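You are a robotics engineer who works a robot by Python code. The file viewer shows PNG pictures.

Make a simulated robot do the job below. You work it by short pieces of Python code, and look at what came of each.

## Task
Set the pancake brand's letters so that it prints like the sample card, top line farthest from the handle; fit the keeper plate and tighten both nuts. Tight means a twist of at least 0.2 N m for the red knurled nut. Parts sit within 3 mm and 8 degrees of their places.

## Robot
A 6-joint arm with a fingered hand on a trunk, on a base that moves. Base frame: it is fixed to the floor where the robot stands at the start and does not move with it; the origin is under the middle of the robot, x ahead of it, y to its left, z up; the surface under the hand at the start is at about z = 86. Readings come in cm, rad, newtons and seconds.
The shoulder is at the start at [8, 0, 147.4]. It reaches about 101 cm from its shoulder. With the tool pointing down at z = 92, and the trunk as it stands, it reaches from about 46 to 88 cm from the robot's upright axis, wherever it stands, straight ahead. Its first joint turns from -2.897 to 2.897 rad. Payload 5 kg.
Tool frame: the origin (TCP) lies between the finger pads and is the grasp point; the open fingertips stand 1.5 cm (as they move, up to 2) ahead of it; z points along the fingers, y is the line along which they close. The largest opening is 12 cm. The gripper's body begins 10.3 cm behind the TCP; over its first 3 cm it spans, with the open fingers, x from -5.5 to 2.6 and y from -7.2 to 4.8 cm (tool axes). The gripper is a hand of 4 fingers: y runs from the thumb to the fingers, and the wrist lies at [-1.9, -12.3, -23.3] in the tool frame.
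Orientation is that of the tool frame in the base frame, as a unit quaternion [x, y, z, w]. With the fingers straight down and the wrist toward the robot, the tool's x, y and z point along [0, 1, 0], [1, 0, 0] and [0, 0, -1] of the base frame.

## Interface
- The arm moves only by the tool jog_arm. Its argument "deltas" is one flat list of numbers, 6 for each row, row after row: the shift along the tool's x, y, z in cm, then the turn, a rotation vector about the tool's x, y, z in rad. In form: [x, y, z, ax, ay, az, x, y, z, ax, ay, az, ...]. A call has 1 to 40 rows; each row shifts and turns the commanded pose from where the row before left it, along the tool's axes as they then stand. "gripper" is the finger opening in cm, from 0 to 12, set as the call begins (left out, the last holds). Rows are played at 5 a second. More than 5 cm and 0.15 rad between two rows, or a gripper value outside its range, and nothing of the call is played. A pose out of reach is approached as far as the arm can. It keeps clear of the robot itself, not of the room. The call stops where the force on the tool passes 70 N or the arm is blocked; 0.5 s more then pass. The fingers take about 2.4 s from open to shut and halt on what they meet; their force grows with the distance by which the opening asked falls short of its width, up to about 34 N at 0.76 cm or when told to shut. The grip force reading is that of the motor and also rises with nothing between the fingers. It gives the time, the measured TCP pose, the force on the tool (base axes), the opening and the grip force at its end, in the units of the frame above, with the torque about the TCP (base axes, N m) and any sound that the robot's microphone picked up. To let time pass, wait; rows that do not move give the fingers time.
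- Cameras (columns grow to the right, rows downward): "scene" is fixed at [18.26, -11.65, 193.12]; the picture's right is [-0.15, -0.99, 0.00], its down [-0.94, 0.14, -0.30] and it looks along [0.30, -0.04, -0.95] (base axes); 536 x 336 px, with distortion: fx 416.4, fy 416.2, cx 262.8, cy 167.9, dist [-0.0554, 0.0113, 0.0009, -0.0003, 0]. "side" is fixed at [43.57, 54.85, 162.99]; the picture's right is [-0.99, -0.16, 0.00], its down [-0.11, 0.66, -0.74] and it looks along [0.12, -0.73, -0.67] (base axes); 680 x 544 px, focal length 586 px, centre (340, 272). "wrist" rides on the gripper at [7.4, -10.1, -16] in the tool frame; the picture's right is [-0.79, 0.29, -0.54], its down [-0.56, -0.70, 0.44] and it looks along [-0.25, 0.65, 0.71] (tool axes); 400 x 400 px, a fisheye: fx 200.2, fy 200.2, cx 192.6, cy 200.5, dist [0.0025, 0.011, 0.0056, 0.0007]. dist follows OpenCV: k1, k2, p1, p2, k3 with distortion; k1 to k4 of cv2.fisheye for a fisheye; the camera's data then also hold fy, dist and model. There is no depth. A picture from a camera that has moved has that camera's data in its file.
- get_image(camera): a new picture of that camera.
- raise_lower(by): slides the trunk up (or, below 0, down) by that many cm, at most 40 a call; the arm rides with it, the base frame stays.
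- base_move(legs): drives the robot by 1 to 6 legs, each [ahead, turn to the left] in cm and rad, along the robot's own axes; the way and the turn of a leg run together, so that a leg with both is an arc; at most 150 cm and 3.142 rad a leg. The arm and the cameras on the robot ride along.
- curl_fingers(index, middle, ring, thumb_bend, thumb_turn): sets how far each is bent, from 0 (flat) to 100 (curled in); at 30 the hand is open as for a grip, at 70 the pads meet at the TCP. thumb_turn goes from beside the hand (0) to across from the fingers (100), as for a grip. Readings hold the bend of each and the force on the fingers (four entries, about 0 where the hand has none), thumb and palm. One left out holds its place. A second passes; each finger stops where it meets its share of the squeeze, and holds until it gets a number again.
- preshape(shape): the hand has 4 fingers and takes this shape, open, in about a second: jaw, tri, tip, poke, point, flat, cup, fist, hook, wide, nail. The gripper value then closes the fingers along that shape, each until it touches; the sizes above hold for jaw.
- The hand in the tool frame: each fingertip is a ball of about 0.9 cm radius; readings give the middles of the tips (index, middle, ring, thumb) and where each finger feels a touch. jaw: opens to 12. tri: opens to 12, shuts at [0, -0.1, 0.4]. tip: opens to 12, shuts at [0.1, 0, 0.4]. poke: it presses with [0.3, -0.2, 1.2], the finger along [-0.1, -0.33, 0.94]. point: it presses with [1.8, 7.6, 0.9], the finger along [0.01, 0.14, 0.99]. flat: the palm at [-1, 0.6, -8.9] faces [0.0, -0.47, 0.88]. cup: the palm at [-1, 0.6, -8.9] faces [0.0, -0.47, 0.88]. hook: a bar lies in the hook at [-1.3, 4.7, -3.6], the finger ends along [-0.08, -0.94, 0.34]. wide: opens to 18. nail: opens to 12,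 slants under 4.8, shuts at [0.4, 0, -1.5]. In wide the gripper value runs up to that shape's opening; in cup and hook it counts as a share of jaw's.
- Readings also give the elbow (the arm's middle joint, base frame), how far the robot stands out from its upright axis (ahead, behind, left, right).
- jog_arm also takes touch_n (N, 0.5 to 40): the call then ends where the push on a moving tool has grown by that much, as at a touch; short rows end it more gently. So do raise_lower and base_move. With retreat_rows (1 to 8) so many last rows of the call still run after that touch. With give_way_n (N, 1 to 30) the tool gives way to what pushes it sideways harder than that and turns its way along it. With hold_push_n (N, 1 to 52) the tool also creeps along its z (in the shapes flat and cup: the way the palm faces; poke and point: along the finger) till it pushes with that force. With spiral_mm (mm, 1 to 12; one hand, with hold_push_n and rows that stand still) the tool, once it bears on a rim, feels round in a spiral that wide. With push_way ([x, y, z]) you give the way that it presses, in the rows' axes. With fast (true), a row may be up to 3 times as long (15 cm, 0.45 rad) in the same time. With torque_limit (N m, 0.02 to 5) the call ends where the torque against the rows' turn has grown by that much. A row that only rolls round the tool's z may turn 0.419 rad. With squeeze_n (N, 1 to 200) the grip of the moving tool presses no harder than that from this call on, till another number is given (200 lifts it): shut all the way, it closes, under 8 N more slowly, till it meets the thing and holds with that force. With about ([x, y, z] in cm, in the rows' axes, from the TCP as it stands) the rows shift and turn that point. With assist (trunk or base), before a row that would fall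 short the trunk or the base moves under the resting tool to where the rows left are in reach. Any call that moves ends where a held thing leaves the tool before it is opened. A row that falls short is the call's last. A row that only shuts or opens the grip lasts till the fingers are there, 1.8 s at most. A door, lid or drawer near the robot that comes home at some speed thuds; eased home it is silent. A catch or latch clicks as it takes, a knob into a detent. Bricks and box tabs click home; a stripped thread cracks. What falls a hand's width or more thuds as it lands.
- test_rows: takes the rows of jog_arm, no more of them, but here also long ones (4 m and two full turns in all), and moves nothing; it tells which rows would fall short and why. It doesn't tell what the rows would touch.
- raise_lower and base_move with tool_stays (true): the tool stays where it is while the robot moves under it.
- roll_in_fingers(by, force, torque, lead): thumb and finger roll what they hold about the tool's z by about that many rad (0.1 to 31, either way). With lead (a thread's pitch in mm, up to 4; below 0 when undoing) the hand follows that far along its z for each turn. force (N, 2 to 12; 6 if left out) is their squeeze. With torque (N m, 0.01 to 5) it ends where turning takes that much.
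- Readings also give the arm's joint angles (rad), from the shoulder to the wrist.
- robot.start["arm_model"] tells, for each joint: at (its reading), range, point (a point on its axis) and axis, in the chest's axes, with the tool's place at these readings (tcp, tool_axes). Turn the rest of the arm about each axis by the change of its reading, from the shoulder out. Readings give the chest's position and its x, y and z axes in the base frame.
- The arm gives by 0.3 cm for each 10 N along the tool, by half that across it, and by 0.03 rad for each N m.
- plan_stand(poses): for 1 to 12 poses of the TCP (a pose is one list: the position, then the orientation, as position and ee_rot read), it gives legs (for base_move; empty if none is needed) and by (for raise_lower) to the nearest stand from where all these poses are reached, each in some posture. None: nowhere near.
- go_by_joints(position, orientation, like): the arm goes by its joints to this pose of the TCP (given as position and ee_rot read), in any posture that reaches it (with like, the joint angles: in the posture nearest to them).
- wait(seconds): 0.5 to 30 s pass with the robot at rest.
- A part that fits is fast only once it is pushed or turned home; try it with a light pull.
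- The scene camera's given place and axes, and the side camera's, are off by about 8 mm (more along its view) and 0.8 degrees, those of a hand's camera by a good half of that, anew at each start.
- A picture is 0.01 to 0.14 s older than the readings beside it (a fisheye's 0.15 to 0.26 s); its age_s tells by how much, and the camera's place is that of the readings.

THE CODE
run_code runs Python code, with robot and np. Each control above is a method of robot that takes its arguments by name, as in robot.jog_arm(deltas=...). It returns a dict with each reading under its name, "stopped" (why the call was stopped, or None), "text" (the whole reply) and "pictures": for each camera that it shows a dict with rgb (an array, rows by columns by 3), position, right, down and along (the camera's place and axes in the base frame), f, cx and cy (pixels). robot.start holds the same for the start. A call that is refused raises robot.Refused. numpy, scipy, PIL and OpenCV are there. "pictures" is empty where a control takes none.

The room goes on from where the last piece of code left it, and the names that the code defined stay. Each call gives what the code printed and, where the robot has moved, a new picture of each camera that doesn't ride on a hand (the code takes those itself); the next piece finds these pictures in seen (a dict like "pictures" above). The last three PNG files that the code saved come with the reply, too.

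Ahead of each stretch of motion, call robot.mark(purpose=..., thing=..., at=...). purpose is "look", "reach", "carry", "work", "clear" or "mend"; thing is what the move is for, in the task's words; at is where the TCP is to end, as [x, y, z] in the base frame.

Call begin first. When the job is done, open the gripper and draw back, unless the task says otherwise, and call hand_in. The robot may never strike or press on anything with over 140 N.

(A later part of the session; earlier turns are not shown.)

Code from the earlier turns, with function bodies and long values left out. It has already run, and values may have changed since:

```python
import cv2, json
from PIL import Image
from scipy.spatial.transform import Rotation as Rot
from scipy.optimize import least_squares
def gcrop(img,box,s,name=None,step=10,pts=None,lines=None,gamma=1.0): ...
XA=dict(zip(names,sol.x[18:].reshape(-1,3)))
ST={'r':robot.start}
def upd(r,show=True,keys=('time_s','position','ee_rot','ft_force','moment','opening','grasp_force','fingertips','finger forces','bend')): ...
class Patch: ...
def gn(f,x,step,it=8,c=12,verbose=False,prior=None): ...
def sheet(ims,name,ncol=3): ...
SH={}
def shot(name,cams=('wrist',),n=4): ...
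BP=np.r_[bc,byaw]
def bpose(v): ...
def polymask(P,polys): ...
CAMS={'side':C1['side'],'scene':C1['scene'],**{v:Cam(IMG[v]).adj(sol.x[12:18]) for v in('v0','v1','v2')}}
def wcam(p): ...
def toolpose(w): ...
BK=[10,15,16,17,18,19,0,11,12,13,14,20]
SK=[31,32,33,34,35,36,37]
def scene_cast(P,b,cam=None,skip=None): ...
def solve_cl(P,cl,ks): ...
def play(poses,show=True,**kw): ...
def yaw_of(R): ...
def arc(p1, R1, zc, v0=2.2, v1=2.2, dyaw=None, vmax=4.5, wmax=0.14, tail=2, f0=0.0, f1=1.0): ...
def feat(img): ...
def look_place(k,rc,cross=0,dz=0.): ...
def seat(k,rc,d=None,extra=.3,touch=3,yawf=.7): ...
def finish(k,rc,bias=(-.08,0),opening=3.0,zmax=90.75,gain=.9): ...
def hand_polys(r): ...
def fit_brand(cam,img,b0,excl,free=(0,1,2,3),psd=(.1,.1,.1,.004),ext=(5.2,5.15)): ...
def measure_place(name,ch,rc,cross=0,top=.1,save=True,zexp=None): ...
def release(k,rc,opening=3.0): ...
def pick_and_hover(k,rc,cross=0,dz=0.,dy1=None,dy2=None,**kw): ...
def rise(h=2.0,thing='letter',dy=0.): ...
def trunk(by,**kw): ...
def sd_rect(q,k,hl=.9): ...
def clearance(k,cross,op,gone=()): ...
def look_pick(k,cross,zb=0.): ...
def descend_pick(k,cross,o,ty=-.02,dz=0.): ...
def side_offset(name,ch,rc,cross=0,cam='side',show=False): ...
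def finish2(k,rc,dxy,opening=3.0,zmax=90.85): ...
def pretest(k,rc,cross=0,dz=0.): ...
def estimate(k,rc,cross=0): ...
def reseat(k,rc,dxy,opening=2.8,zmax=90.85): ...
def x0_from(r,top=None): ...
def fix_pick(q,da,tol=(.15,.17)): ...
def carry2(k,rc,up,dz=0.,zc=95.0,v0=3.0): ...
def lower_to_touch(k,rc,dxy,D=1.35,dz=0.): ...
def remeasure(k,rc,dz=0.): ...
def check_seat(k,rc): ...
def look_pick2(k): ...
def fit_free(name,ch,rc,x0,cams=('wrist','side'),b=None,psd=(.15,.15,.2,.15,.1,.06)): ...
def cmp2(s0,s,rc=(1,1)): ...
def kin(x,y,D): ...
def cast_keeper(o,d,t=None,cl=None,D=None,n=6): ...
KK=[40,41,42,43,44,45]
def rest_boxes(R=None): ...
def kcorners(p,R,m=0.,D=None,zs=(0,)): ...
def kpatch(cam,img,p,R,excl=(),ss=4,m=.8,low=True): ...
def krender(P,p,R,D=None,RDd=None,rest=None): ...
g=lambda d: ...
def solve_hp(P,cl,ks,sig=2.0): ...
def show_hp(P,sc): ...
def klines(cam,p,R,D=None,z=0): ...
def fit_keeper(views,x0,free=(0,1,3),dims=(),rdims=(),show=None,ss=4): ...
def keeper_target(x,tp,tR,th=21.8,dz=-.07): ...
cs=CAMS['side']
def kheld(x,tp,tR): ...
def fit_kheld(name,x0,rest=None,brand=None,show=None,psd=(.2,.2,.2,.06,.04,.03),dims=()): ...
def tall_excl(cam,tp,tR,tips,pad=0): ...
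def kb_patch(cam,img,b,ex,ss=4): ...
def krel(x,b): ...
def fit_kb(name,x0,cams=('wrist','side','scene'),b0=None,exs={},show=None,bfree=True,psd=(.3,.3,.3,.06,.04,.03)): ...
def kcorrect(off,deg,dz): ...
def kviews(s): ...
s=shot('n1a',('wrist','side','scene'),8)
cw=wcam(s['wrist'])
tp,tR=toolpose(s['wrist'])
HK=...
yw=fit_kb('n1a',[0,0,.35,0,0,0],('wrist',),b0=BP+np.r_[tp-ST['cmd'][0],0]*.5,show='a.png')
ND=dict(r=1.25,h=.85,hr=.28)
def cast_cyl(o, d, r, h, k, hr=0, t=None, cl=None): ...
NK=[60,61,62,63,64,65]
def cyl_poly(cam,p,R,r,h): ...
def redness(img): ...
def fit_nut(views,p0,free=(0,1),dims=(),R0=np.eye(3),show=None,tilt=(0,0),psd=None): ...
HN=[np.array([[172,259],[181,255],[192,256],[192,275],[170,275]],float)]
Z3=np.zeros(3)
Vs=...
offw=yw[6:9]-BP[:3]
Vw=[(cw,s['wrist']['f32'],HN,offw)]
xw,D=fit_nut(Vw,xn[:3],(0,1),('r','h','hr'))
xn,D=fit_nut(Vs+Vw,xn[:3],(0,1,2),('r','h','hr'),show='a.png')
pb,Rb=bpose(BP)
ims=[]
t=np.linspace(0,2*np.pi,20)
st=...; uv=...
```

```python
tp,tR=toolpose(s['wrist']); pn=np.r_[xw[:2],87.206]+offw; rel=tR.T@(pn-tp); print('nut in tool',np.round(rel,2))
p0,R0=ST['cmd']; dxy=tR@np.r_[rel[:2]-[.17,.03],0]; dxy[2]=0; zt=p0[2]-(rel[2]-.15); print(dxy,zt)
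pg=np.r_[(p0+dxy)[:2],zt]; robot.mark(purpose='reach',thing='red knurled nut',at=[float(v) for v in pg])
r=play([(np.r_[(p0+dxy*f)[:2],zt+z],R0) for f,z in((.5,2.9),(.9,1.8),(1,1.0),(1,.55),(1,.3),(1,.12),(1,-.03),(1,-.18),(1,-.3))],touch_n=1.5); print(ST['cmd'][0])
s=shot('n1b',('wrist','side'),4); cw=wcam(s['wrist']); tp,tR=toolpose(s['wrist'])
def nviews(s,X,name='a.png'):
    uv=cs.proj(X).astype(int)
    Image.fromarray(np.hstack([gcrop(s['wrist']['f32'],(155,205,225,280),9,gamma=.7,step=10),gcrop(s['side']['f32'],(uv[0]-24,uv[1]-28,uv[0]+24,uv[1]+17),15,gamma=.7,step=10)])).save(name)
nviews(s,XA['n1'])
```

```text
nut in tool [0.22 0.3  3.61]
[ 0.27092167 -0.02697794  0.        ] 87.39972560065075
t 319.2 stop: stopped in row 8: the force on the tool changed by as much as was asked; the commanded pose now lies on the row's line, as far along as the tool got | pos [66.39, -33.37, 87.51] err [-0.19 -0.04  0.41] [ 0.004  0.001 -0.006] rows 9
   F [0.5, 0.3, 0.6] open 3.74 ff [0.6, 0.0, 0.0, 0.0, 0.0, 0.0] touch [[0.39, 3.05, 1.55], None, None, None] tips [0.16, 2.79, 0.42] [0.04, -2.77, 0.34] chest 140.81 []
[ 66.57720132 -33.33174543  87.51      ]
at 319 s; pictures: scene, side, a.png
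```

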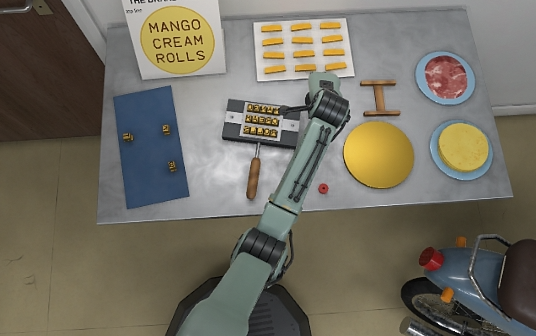

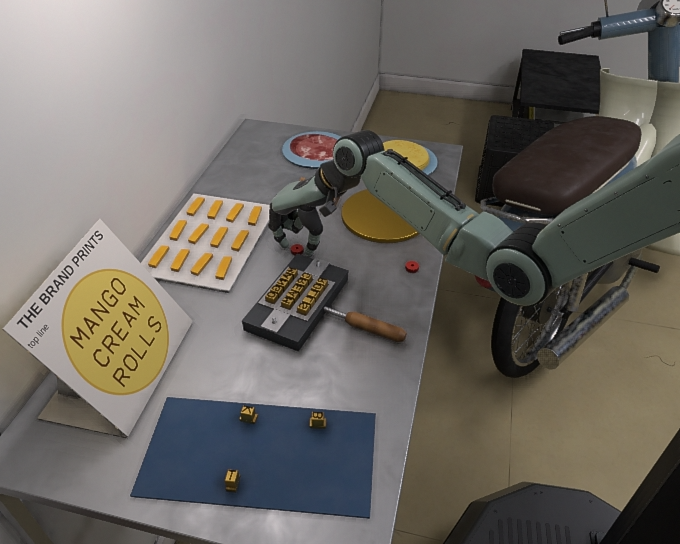

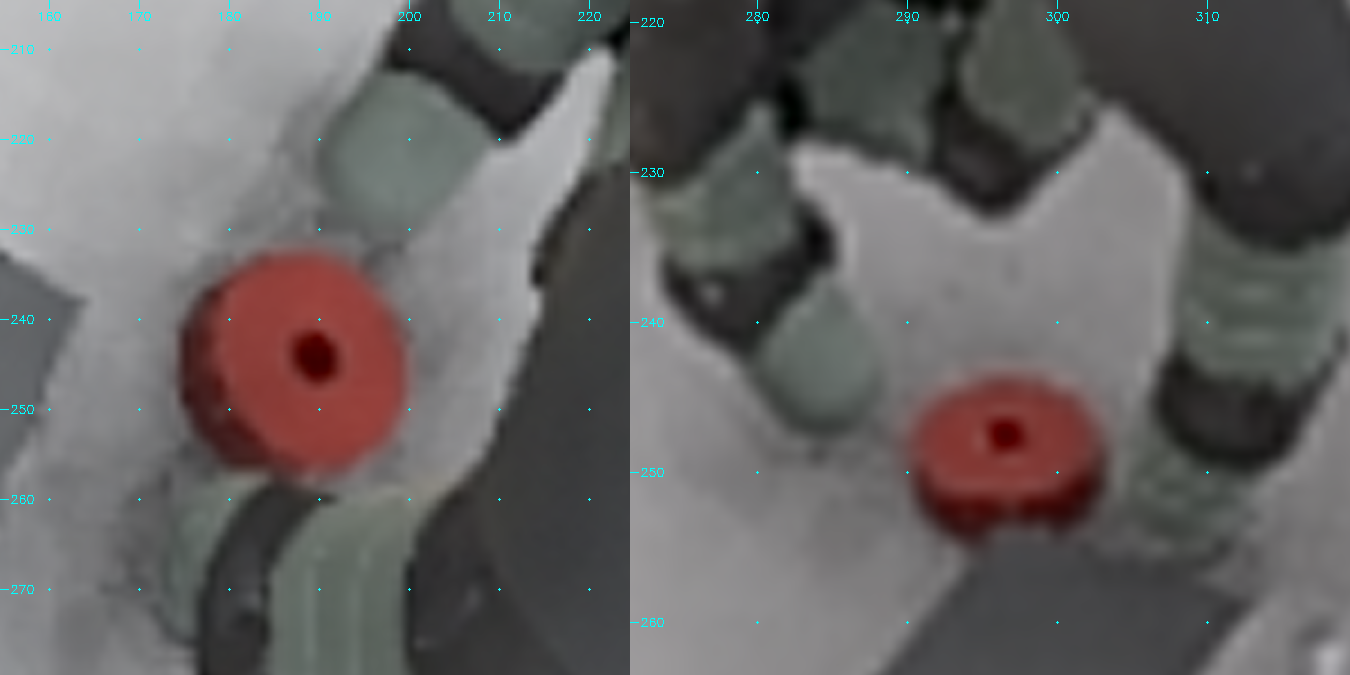

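```python
HN=[np.array([[170,257],[186,256.5],[192,258.5],[205,257],[205,280],[168,280]],float),np.array([[189,215],[190,228],[197,232],[208,226],[208,215]],float)]
xw,D=fit_nut([(cw,s['wrist']['f32'],HN,Z3)],tp+tR@[.17,.03,.25],(0,1,2),psd=[.3,.3,.3]); print('nut in tool',np.round(tR.T@(xw[:3]-tp),2))
p0,R0=ST['cmd']; robot.mark(purpose='reach',thing='red knurled nut',at=[float(v) for v in p0-[0,0,1.5]])
play([(p0+[0,0,z],R0) for z in(.4,1.0)],show=False)
r=upd(robot.preshape(shape='nail'),False); print(r['fingertips'],r['stopped'])
r=play([(p0+[0,0,z],R0) for z in(1,1,.95,.9,.8,.7,.6,.5,.4,.3,.3,.3)],gripper=3.6); print(r['fingertips'],r['bend'])
s=shot('n1c',('wrist','side'),4); cw=wcam(s['wrist']); tp,tR=toolpose(s['wrist']); nviews(s,XA['n1']+[0,0,1])
```

```text
nut [ 66.253 -33.195  87.465   0.      0.   ] {} 4.71 [0.014 0.019 0.032]
nut in tool [ 0.23 -0.15  0.23]
[[-0.03, 6.56, 0.39], [-1.25, -0.5, -5.52], [-3.35, -0.86, -6.62], [0.04, -6.86, 0.26]] None
t 325.5 stop: None | pos [66.35, -33.56, 87.8] err [-0.23 -0.23 -0.01] [ 0.004  0.001 -0.006] rows 12
   F [0.35, -0.08, 0.22] open 3.61 ff [0.0, 0.1, 0.0, 0.0, 0.0, 0.0] touch None tips [0.32, 2.66, -1.47] [0.37, -2.83, -1.6] chest 140.81 []
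[[0.32, 2.66, -1.47], [-1.1, -0.38, -5.56], [-3.35, -0.86, -6.62], [0.37, -2.83, -1.6]] [70.0, 93.0, 95.0, 48.0, 100.0]
at 326 s; pictures: scene, side, a.png
```

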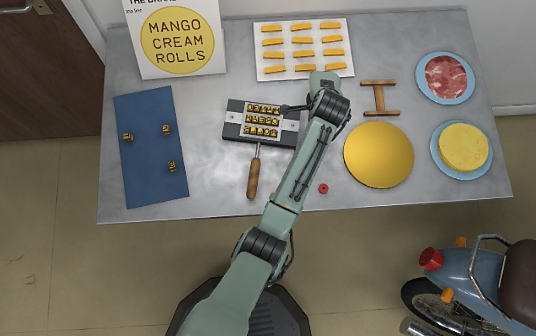

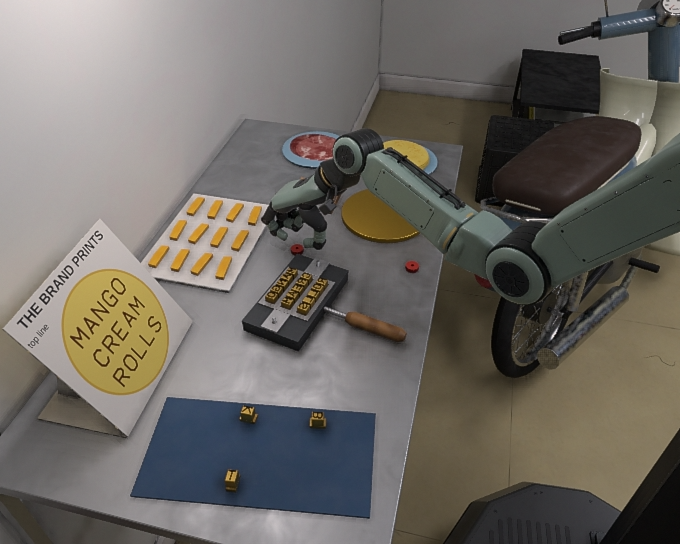

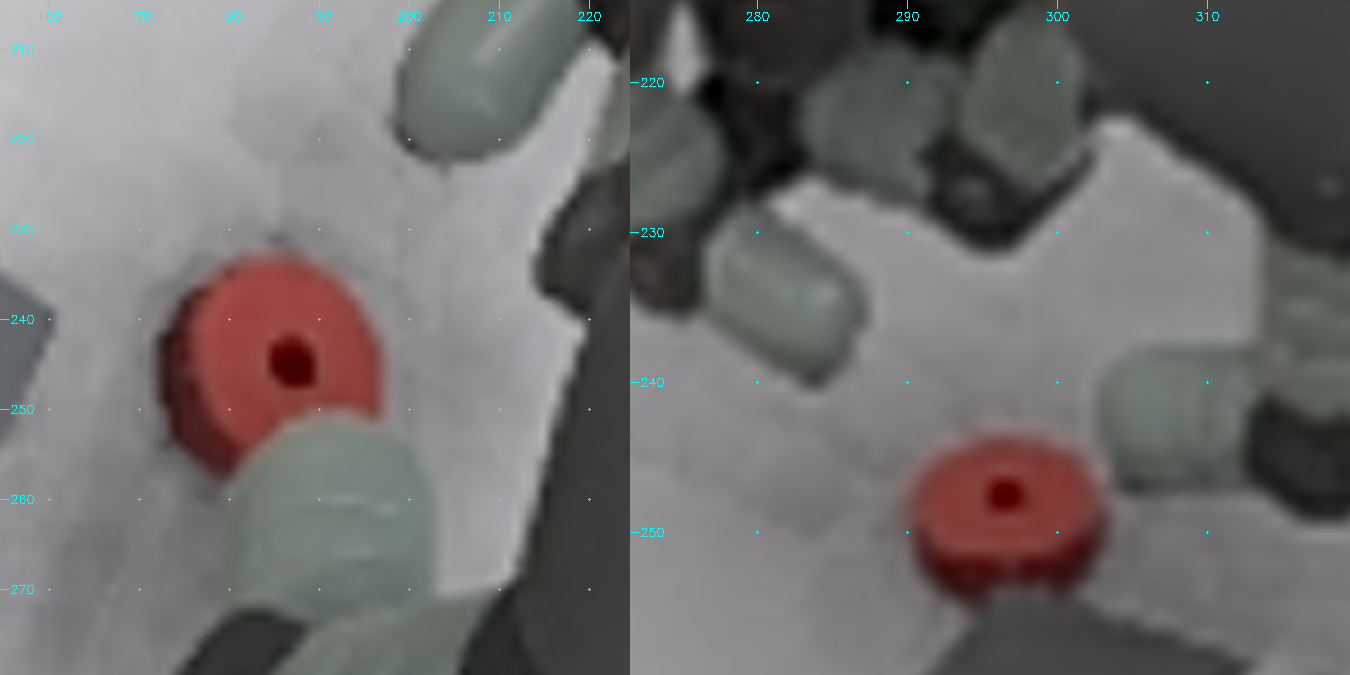

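```python
HN=[np.array([[178,259],[184,252.5],[191,249],[198,250],[205,256],[205,280],[176,280]],float)]
xw,D=fit_nut([(cw,s['wrist']['f32'],HN,Z3)],tp+tR@[.23,-.15,.55],(0,1,2),psd=[.3,.3,.1]); rel=tR.T@(xw[:3]-tp); print('nut in tool',np.round(rel,2))
p0,R0=ST['cmd']; dxy=tR@np.r_[rel[:2]-[.42,-.1],0]; dxy[2]=0; print(dxy)
pg=p0+dxy-[0,0,2.2]; robot.mark(purpose='reach',thing='red knurled nut',at=[float(v) for v in pg])
r=play([(p0+dxy*f-[0,0,z],R0) for f,z in((.8,.4),(1,.9),(1,1.35),(1,1.7),(1,1.9),(1,2.1),(1,2.3),(1,2.5),(1,2.7))],touch_n=2.5); print(ST['cmd'][0])
s=shot('n1d',('wrist','side'),4); cw=wcam(s['wrist']); tp,tR=toolpose(s['wrist']); nviews(s,XA['n1'])
```

```text
nut [ 66.378 -33.277  87.292   0.      0.   ] {} 4.93 [0.018 0.021 0.038]
nut in tool [ 0.36 -0.22  0.5 ]
[-0.13421728 -0.02186929  0.        ]
t 328.0 stop: stopped in row 9: the force on the tool changed by as much as was asked; the commanded pose now lies on the row's line, as far along as the tool got | pos [66.23, -33.43, 85.37] err [-0.21 -0.08  0.26] [ 0.004 -0.002 -0.006] rows 9
   F [0.0, 0.4, 2.1] open 3.6 ff [1.9, 0.0, 0.0, 0.0, 0.0, 0.0] touch [[0.85, 2.2, -0.66], None, None, None] tips [0.32, 2.66, -1.47] [0.37, -2.83, -1.6] chest 140.84 []
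[ 66.44298403 -33.35361471  85.37      ]
at 328 s; pictures: scene, side, a.png
```

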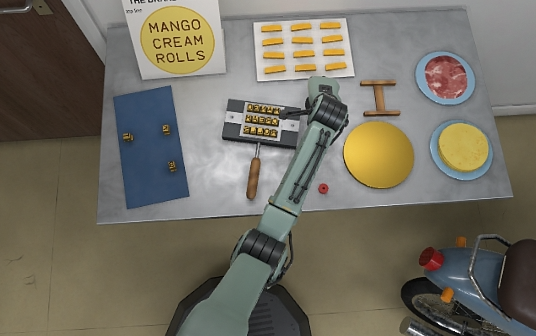

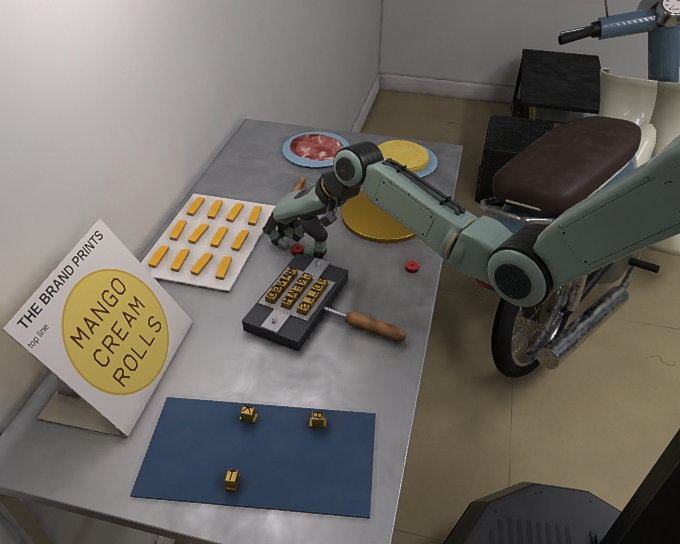

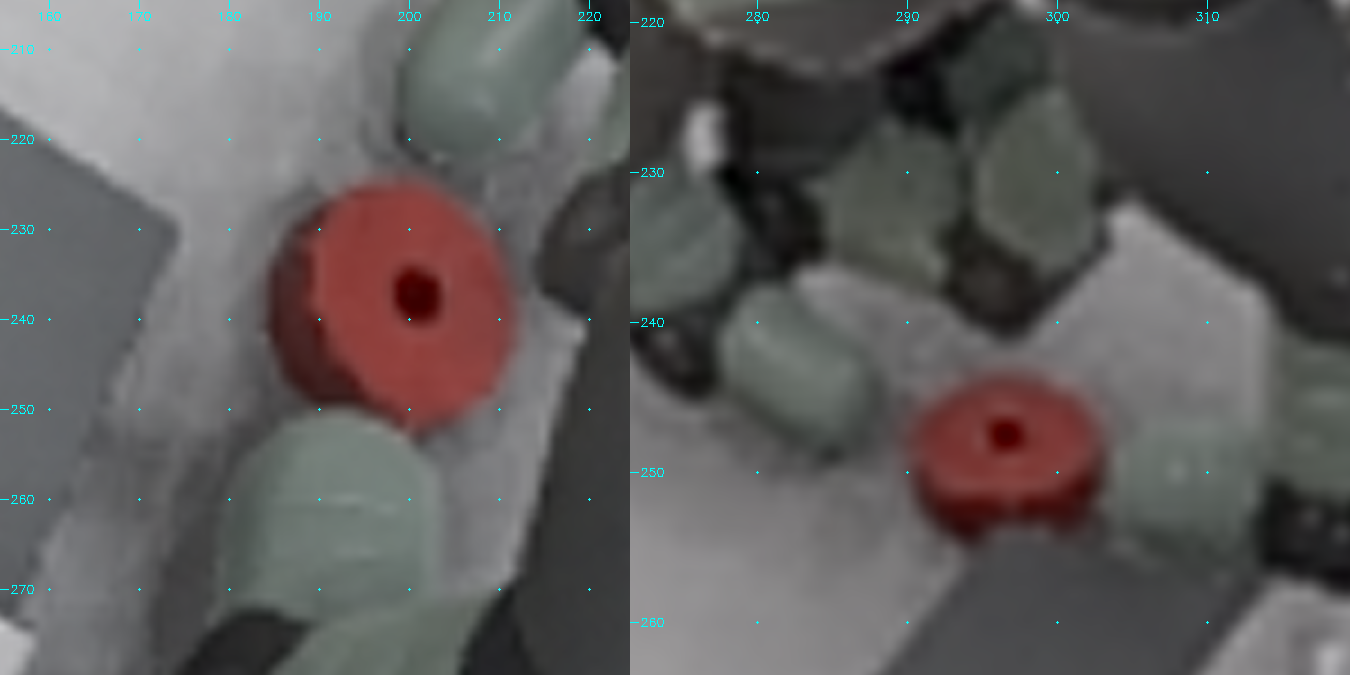

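```python
pc=ST['cmd']; robot.mark(purpose='reach',thing='red knurled nut',at=[float(v) for v in pc[0]])
r=play([pc]*3,gripper=0,squeeze_n=5,hold_push_n=3); print(r['text'][-400:]); ST['cmd']=(np.r_[pc[0][:2],r['position'][2]],pc[1])
s=shot('n1e',('wrist','side'),4); cw=wcam(s['wrist']); tp,tR=toolpose(s['wrist']); nviews(s,XA['n1'])
```

```text
t 330.4 stop: None | pos [66.24, -33.43, 85.35] err [-0.2  -0.08 -0.02] [ 0.004 -0.002 -0.006] rows 3
   F [-0.1, 0.42, 3.24] open 2.07 ff [8.8, 0.0, 0.0, 0.1, 6.1, 0.0] touch [[0.41, 1.2, -0.97], None, None, [0.44, -1.49, -1.64]] tips [0.36, 1.78, -1.51] [0.25, -2.08, -1.68] chest 140.84 []
]]
joint angles: [0.606, 0.468, 0.0, 1.286, 0.208, -1.14, -0.339]
elbow: [26.03, -12.01, 106.22]
joints allow a turn about the tool's z of: [1.745, -1.047]
trunk travel left (down, up): [-68.8, 15.2]
robot x, y, heading: [0.27, 0.62, 0.001]
stands out: [73.4, 29.6, 33.8, 40.0]
chest position: [-0.07, 0.02, 140.84]
chest axes: [[1.0, 0.0001, 0.0003], [-0.0001, 1.0, -0.0001], [-0.0003, 0.0001, 1.0]]
at 330 s; pictures: scene, side, a.png
```

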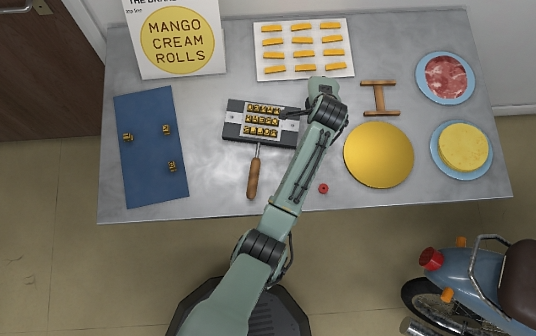

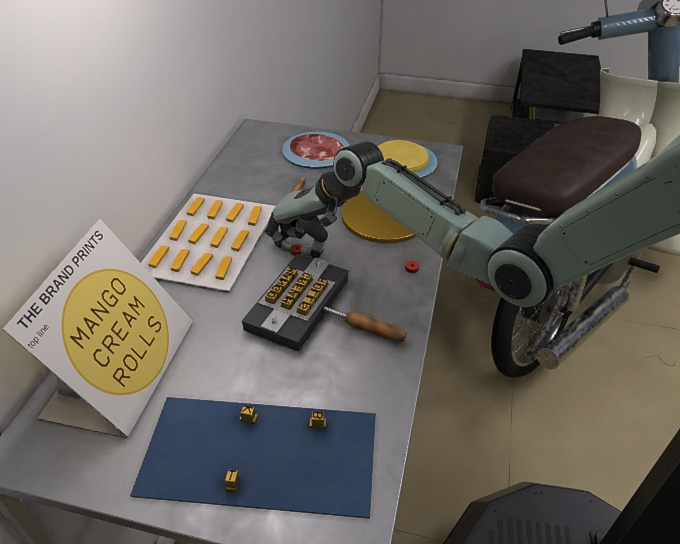

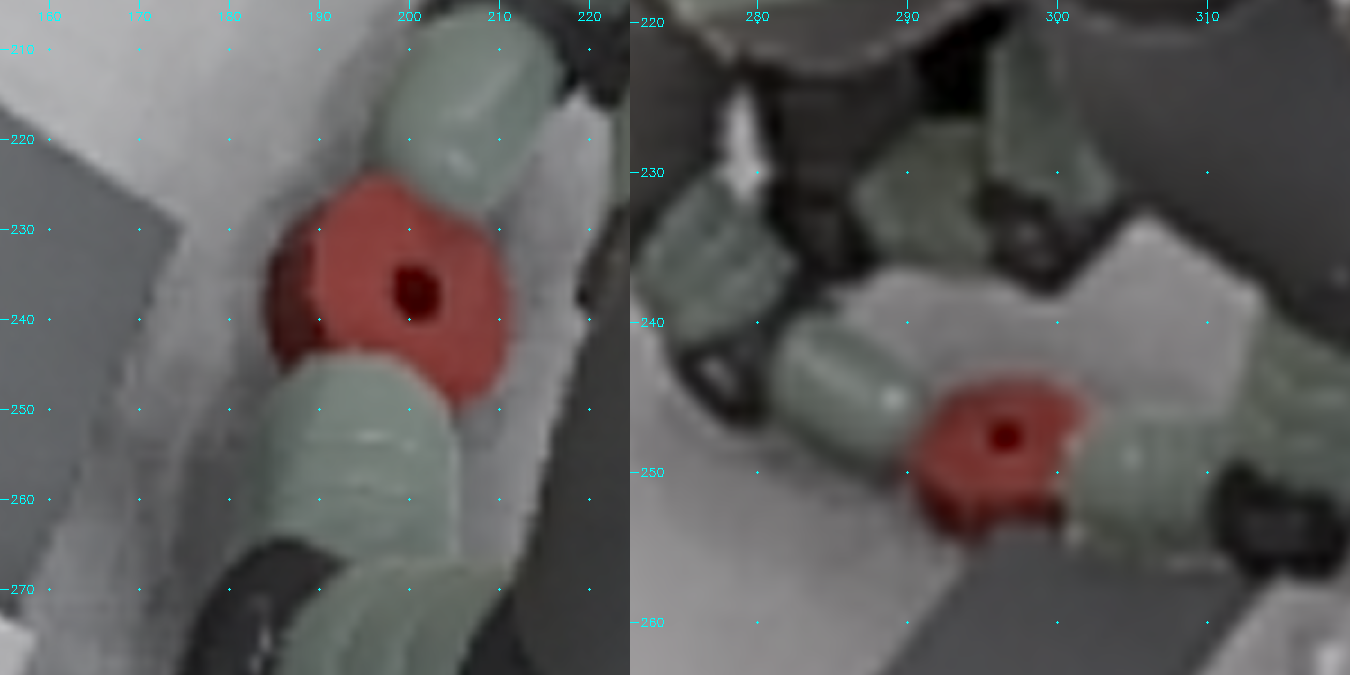

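```python
p0,R0=ST['cmd']; robot.mark(purpose='carry',thing='red knurled nut',at=[float(v) for v in p0+[0,0,3.6]])
r=play([(p0+[0,0,z],R0) for z in(.4,1.2,2.0,2.8,3.6,3.6,3.6)])
s=shot('n1f',('wrist','side'),6); cw=wcam(s['wrist']); tp,tR=toolpose(s['wrist']); nviews(s,XA['n1']+[0,0,3.5])
```

```text
t 331.9 stop: None | pos [66.3, -33.49, 88.87] err [-0.14 -0.14 -0.08] [ 0.004  0.001 -0.007] rows 7
   F [-0.06, 0.32, -0.13] open 1.99 ff [4.3, 0.0, 0.0, 0.1, 4.5, 0.0] touch [[0.26, 1.2, -1.27], None, None, [0.28, -1.32, -1.63]] tips [0.41, 1.94, -1.46] [0.25, -2.08, -1.68] chest 140.84 []
at 332 s; pictures: scene, side, a.png
```

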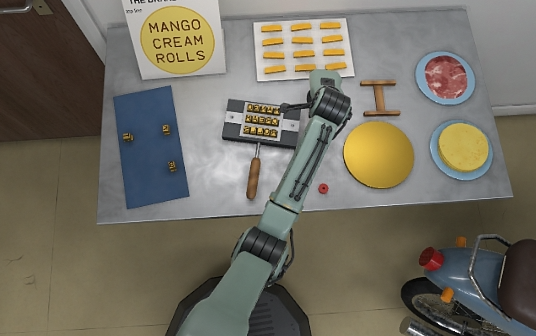

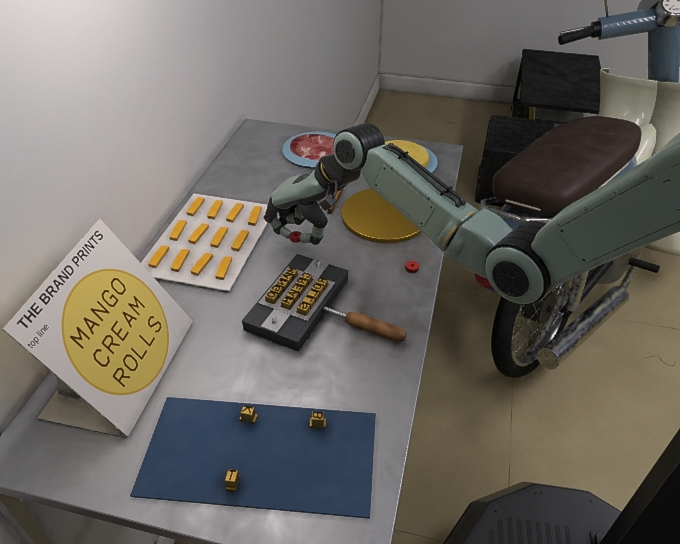

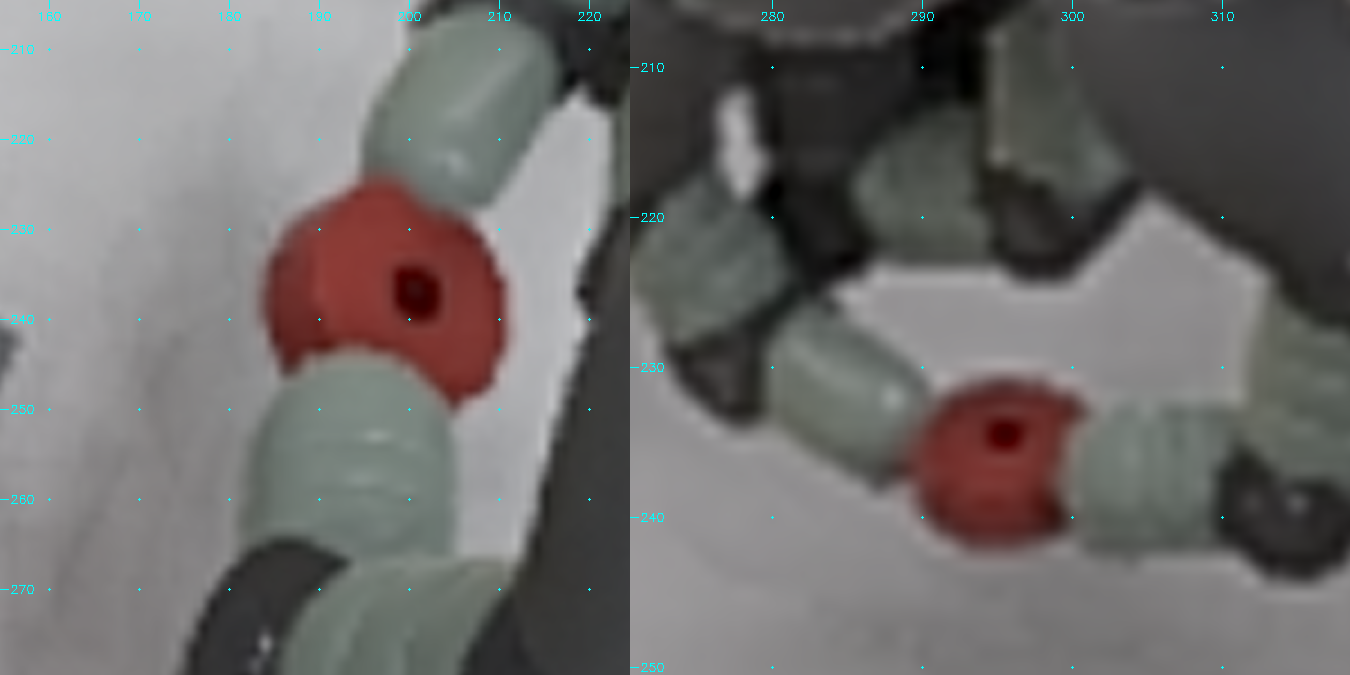

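```python
ims=[gcrop(SH['n1d']['wrist']['f32'][...,[0,0,0]]*2.2-40,(180,220,216,256),13,gamma=1,step=0),gcrop(SH['n1f']['wrist']['f32'][...,[0,0,0]]*2.2-40,(180,220,216,256),13,gamma=1,step=0)]
uv=cs.proj(XA['n2']).astype(int); ims.append(gcrop(s['side']['f32'][...,[0,0,0]]*1.6,(uv[0]-9,uv[1]-8,uv[0]+9,uv[1]+10),26,step=0))
ims+=[gcrop(SH['n1d']['wrist']['f32'],(180,220,216,256),13,gamma=.6,step=0),gcrop(SH['n1f']['wrist']['f32'],(180,220,216,256),13,gamma=.6,step=0),gcrop(s['side']['f32'],(uv[0]-9,uv[1]-8,uv[0]+9,uv[1]+10),26,step=0,gamma=.7)]
sheet(ims,'a.png',3)
```

```text
at 332 s; pictures: a.png
```

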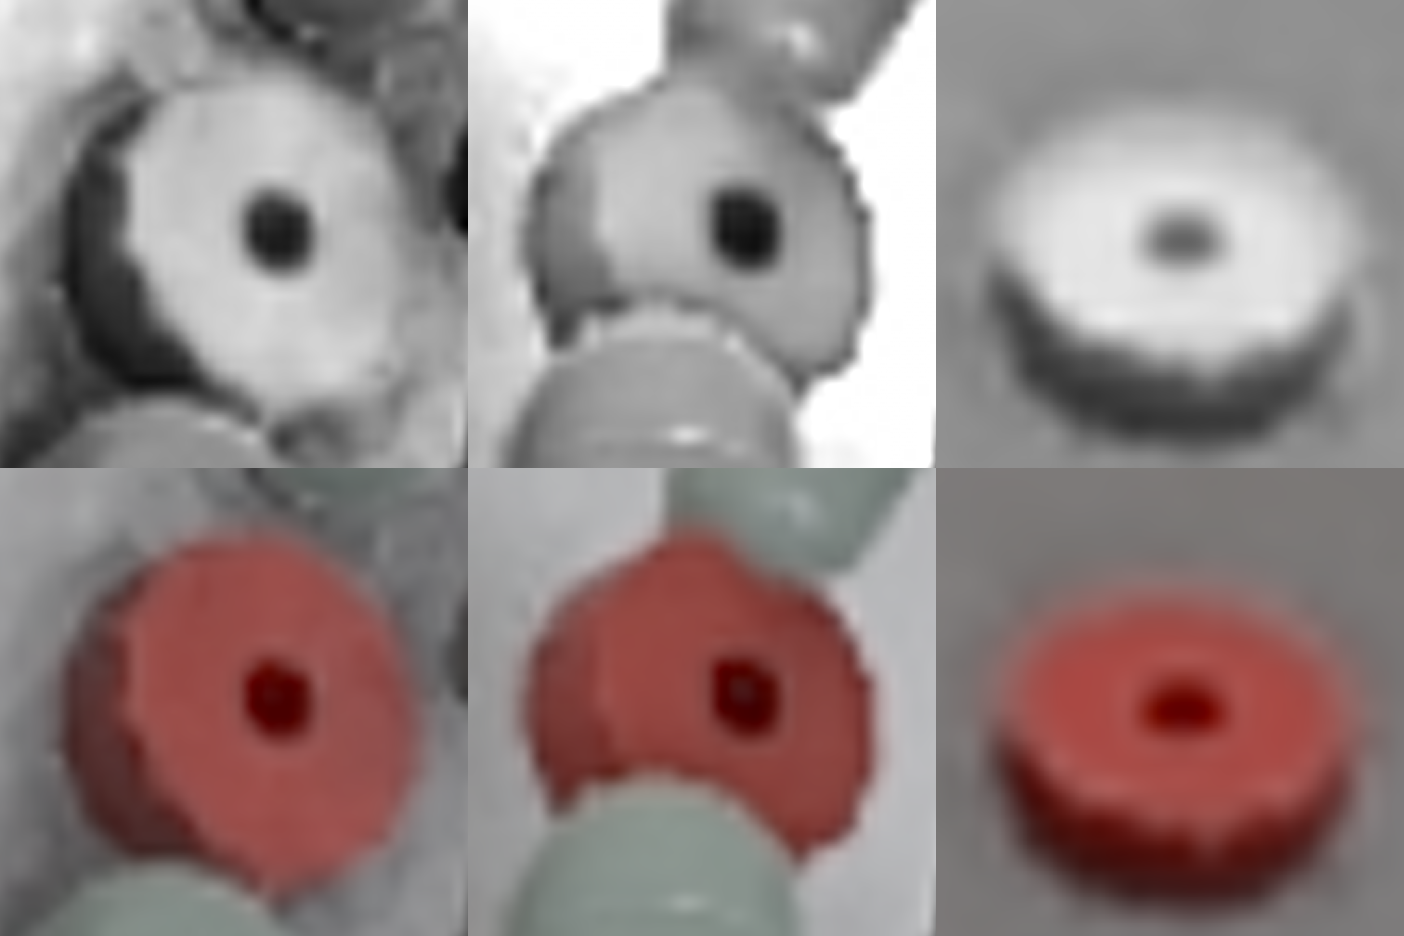

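```python
ND.update(r=1.25,h=.78,hr=.3)
def hole_uv(img,uv,rad=4.5,search=3):
    R_=cv2.GaussianBlur(np.asarray(img,np.float32)[...,0],(0,0),.7); u,v=int(round(uv[0])),int(round(uv[1]))
    sub=R_[v-search:v+search+1,u-search:u+search+1]; j,i=np.unravel_index(sub.argmin(),sub.shape); c=np.array([u-search+i,v-search+j],float)
    U,Vv=np.meshgrid(np.arange(R_.shape[1]),np.arange(R_.shape[0]))
    for _ in range(4):
        d=np.hypot(U-c[0],Vv-c[1]); ring=np.median(R_[(d>rad-1)&(d<rad+.3)]); lo=R_[d<rad].min(); w=np.clip((ring-R_)/(ring-lo)-.25,0,.5)*(d<rad); c=np.array([(w*U).sum(),(w*Vv).sum()])/w.sum()
    return c
def tri2(c1,u1,c2,u2,off=np.zeros(3)):
    a,b=c1.ray(np.array(u1,float)),c2.ray(np.array(u2,float)); o1=c1.pos-off; t=np.linalg.lstsq(np.c_[a,-b],c2.pos-o1,rcond=None)[0]; P1=o1+t[0]*a; P2=c2.pos+t[1]*b; return (P1+P2)/2,P1-P2
for k in('n1a','n1b','n1c','n1d','n1e','n1f'):
    q=SH[k]; c=wcam(q['wrist']); tp_,tR_=toolpose(q['wrist']); X=np.r_[66.33,-33.2,87.25+(3.55 if k=='n1f' else 0)]
    u1=hole_uv(q['wrist']['f32'],c.proj(X)); u2=hole_uv(q['side']['f32'],cs.proj(X),2.6,2); P,e=tri2(c,u1,cs,u2)
    print(k,np.round(u1,2),np.round(u2,2),np.round(P,2),np.round(e,2),'in tool',np.round(tR_.T@(P+e/2-tp_),2))
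u2=hole_uv(SH['n1e']['side']['f32'],cs.proj(XA['n1']),2.6,2); u3=hole_uv(SH['k9']['scene']['f32'],CAMS['scene'].proj(XA['n1']),2.4,2); print('fixed',tri2(cs,u2,CAMS['scene'],u3))
def hole_in_tool(s,z):
    c=wcam(s['wrist']); tp,tR=toolpose(s['wrist']); u=hole_uv(s['wrist']['f32'],c.proj(tp+tR@[.35,-.12,z])); d=tR.T@c.ray(u); o=tR.T@(c.pos-tp); return o+d*(z-o[2])/d[2]
hn=hole_in_tool(s,-1.8); print(hn)
p0,R0=ST['cmd']; stR=pb+Rb@[8.2,0,1.75]; p1=stR+[0,0,.5+ND['h']]-R0@hn+[.14,.1,0]
ps=arc(p1,R0,91.3,v0=1.2,v1=.5,vmax=2.5); print(np.round([p for p,_ in ps],1).tolist())
robot.mark(purpose='carry',thing='red knurled nut',at=[float(v) for v in p1]); r=play(ps)
s=shot('n1g',('wrist','side','scene'),8); cw=wcam(s['wrist']); tp,tR=toolpose(s['wrist']); nviews(s,stR+[0,0,.3])
```

```text
n1a [175.31 248.7 ] [296.7  247.51] [ 66.29 -33.07  87.41] [ 0.01 -0.    0.  ] in tool [0.23 0.29 3.55]
n1b [189.51 244.34] [296.67 247.49] [ 66.38 -33.4   87.13] [ 0. -0.  0.] in tool [0.07 0.04 0.56]
n1c [187.07 245.1 ] [296.66 247.52] [ 66.4  -33.38  87.15] [ 0.04 -0.01  0.02] in tool [ 0.27 -0.16  0.63]
n1d [200.92 237.44] [296.59 247.47] [ 66.35 -33.32  87.16] [-0.07  0.03 -0.06] in tool [ 0.21  0.01 -1.68]
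n1e [200.86 237.12] [296.02 246.9 ] [ 66.4  -33.29  87.25] [-0.19  0.08 -0.15] in tool [ 0.26 -0.02 -1.76]
n1f [200.91 237.18] [295.24 233.68] [ 66.46 -33.53  90.49] [-0.17  0.06 -0.12] in tool [ 0.13  0.15 -1.51]
fixed (array([ 66.45011406, -33.33227192,  87.29682358]), array([ 0.08647302, -0.01390931,  0.04238387]))
[ 0.27672238 -0.04800059 -1.8       ]
[[66.4, -33.4, 89.7], [66.0, -32.8, 91.2], [64.4, -30.9, 91.3], [62.8, -29.0, 91.3], [61.3, -27.1, 91.2], [60.8, -26.6, 90.4], [60.8, -26.6, 90.0], [60.8, -26.6, 90.0], [60.8, -26.6, 90.0]]
t 333.9 stop: None | pos [60.76, -26.52, 89.92] err [-0.05  0.08 -0.09] [ 0.004  0.001 -0.006] rows 9
   F [0.23, 0.22, 0.01] open 1.98 ff [4.6, 0.0, 0.0, 0.0, 4.8, 0.0] touch [[0.24, 1.21, -1.22], None, None, [0.39, -1.33, -1.62]] tips [0.41, 1.77, -1.42] [0.3, -2.13, -1.53] chest 140.84 []
at 334 s; pictures: scene, side, a.png
```

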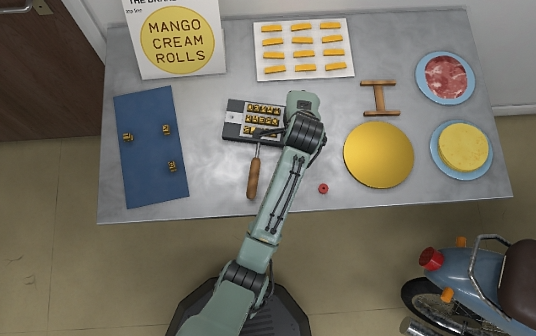

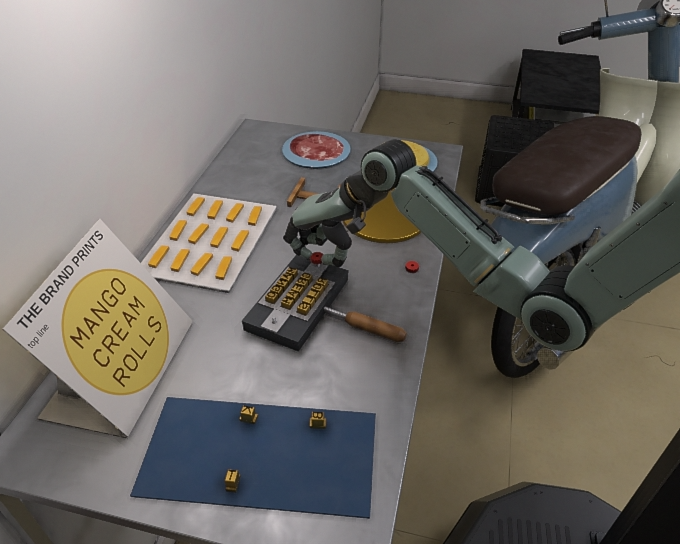

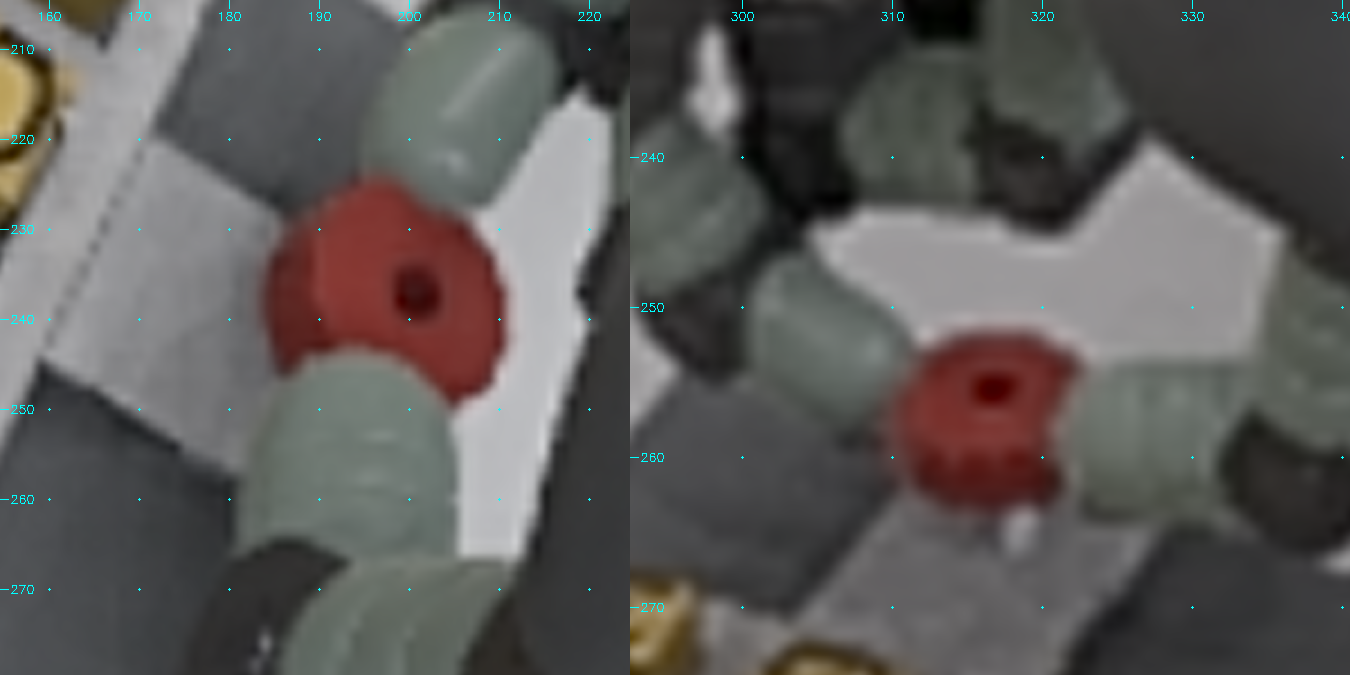

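```python
KREL=np.array([.07,.06,.42,0,0,-.0075])
HNAIL=[np.array([[181,262],[183,238],[186,226],[193,221],[194,208],[206,192],[240,165],[400,150],[400,400],[230,330],[175,310],[172,275]],float)]
def fit_b(name,b0,ex=None,show=None,psd=(.15,.15,.15,.003),half=0):
    s=SH[name]; cw=wcam(s['wrist']); P=kb_patch(cw,s['wrist']['f32'],b0,HNAIL if ex is None else ex,3); b0=np.array(b0,float)
    def f(b):
        t,cl=scene_cast(P,b); o,d=P.rays(*krel(KREL,b)); return solve_hp(P,cast_keeper(o,d,t,cl,None,3)[1],BK+SK+KK)
    b,e,sd=gn(f,b0,[.04,.04,.04,.005],it=7,c=12,prior=(b0,np.array(psd)/3)); print('brand d',np.round(b-BP,3),round(e,2))
    if show: Image.fromarray(show_hp(P,2)).save(show)
    return b
def side_hole(img,uv,cam=None):
    # dark ellipse in a locally flat red field
    I=np.asarray(img,np.float32); R_=I[...,0]; u,v=int(round(uv[0])),int(round(uv[1])); U,Vv=np.meshgrid(np.arange(u-3,u+4),np.arange(v-2,v+3)); Z=R_[Vv,U]; m=((U-uv[0])/3.3)**2+((Vv-uv[1])/2.4)**2<1
    f=lambda x:(x[2]-x[3]*np.exp(-((U-x[0])/x[4])**2-((Vv-x[1])/x[5])**2)-Z)[m]
    return least_squares(f,[uv[0],uv[1],Z.max(),50,1.4,1.]).x[:2]
def nut_vs_stud(name,sx,b0=None,zt=-1.75,b=None):
    s=SH[name]; cw=wcam(s['wrist']); tp,tR=toolpose(s['wrist'])
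    if b is None: b=fit_b(name,BP if b0 is None else b0,show='b.png')
    pw,Rw=bpose(b); pb,Rb=bpose(BP); u1=hole_uv(s['wrist']['f32'],cw.proj(tp+tR@[.3,-.1,zt])); hn=hole_in_tool(s,zt); hw=Rw.T@(tp+tR@hn-pw)
    u2=cs.proj(pb+Rb@hw); u2=hole_uv(s['side']['f32'],u2,2.4,2); u2=side_hole(s['side']['f32'],u2)
    a=Rw.T@cw.ray(u1); oa=Rw.T@(cw.pos-pw); c=Rb.T@cs.ray(u2); oc=Rb.T@(cs.pos-pb); S_=np.array([sx*8.2,0,0])
    print('px',np.round(u1,2),np.round(u2,2),'hole in tool',np.round(hn,2))
    for dz in(-.2,-.1,0,.1,.2):
        z=hw[2]+dz; print(' top z %.2f'%z,'wrist',np.round((oa+a*(z-oa[2])/a[2]-S_)[:2],3),'side',np.round((oc+c*(z-oc[2])/c[2]-S_)[:2],3))
    return b
for k in('n1b','n1d','n1e','n1f'): print(k,side_hole(SH[k]['side']['f32'],(296.6,247.5) if k!='n1f' else (295.3,234.3)))
b1=nut_vs_stud('n1g',1)
uv=cs.proj(stR).astype(int); print(cs.proj(stR),cs.proj(stR+[0,0,1.2]))
```

```text
n1b [296.61893156 247.50300983]
n1d [296.58687305 247.49347588]
n1e [296.51529538 247.50543428]
n1f [295.51027388 234.42797924]
brand d [-0.058  0.077  0.156  0.001] 11.63
px [200.94 237.16] [316.79 255.43] hole in tool [ 0.25 -0.01 -1.75]
 top z 2.54 wrist [0.108 0.286] side [0.332 0.293]
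 top z 2.64 wrist [0.058 0.219] side [0.229 0.237]
 top z 2.74 wrist [0.008 0.151] side [0.126 0.182]
 top z 2.84 wrist [-0.042  0.084] side [0.024 0.126]
 top z 2.94 wrist [-0.092  0.016] side [-0.079  0.07 ]
[317.46385316 260.08654496] [317.31075647 255.25712084]
at 334 s; pictures: b.png
```

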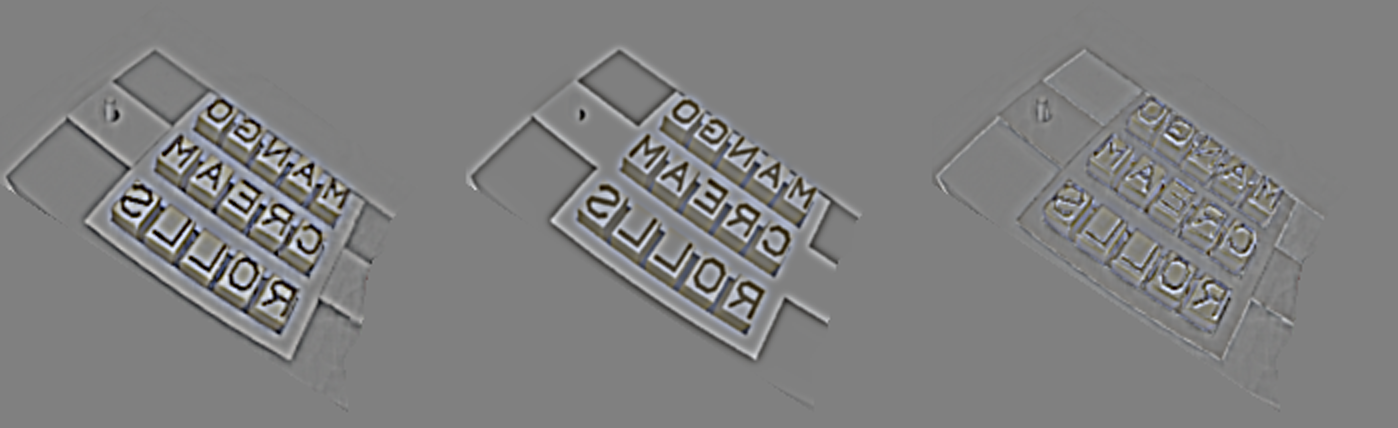

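```python
print('tp',toolpose(SH['n1g']['wrist'])[0],'n1e',toolpose(SH['n1e']['wrist'])[0],'n1f',toolpose(SH['n1f']['wrist'])[0])
X0=cs.onz(np.array([296.55,247.5]),87.25); print(X0)
zz=np.linspace(90.3,91,71); e=[abs(cs.proj(np.r_[X0[:2],z])[1]-234.43) for z in zz]; print('rise by side',zz[np.argmin(e)]-87.25)
b2=fit_b('n1g',BP+[0,0,-.03,0],psd=(.3,.3,.002,.003)); nut_vs_stud('n1g',1,b=b2)
pw,Rw=bpose(b2); t=np.linspace(0,2*np.pi,20); st=pw+Rw@[8.2,0,0]
gcrop(s['wrist']['f32'],(140,195,220,275),12,'a.png',gamma=.7,step=0,lines=klines(cw,*krel(KREL,b2))+[cw.proj(st+np.c_[.3*np.cos(t),.3*np.sin(t),0*t+z]) for z in(1.75,2.97)]);
```

```text
tp [ 60.7299469  -26.62856909  89.9333297 ] n1e [ 66.24709618 -33.4926636   85.41904966] n1f [ 66.19277311 -33.57644597  88.91415173]
[ 66.36920463 -33.25157792  87.25      ]
rise by side 3.3700000000000045
brand d [ 0.035  0.065 -0.021  0.001] 13.44
px [200.94 237.16] [316.79 255.43] hole in tool [ 0.25 -0.01 -1.75]
 top z 2.72 wrist [0.122 0.195] side [0.15  0.194]
 top z 2.82 wrist [0.072 0.127] side [0.047 0.139]
 top z 2.92 wrist [0.022 0.06 ] side [-0.056  0.083]
 top z 3.02 wrist [-0.028 -0.008] side [-0.158  0.027]
 top z 3.12 wrist [-0.078 -0.075] side [-0.261 -0.029]
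at 334 s; pictures: a.png
```

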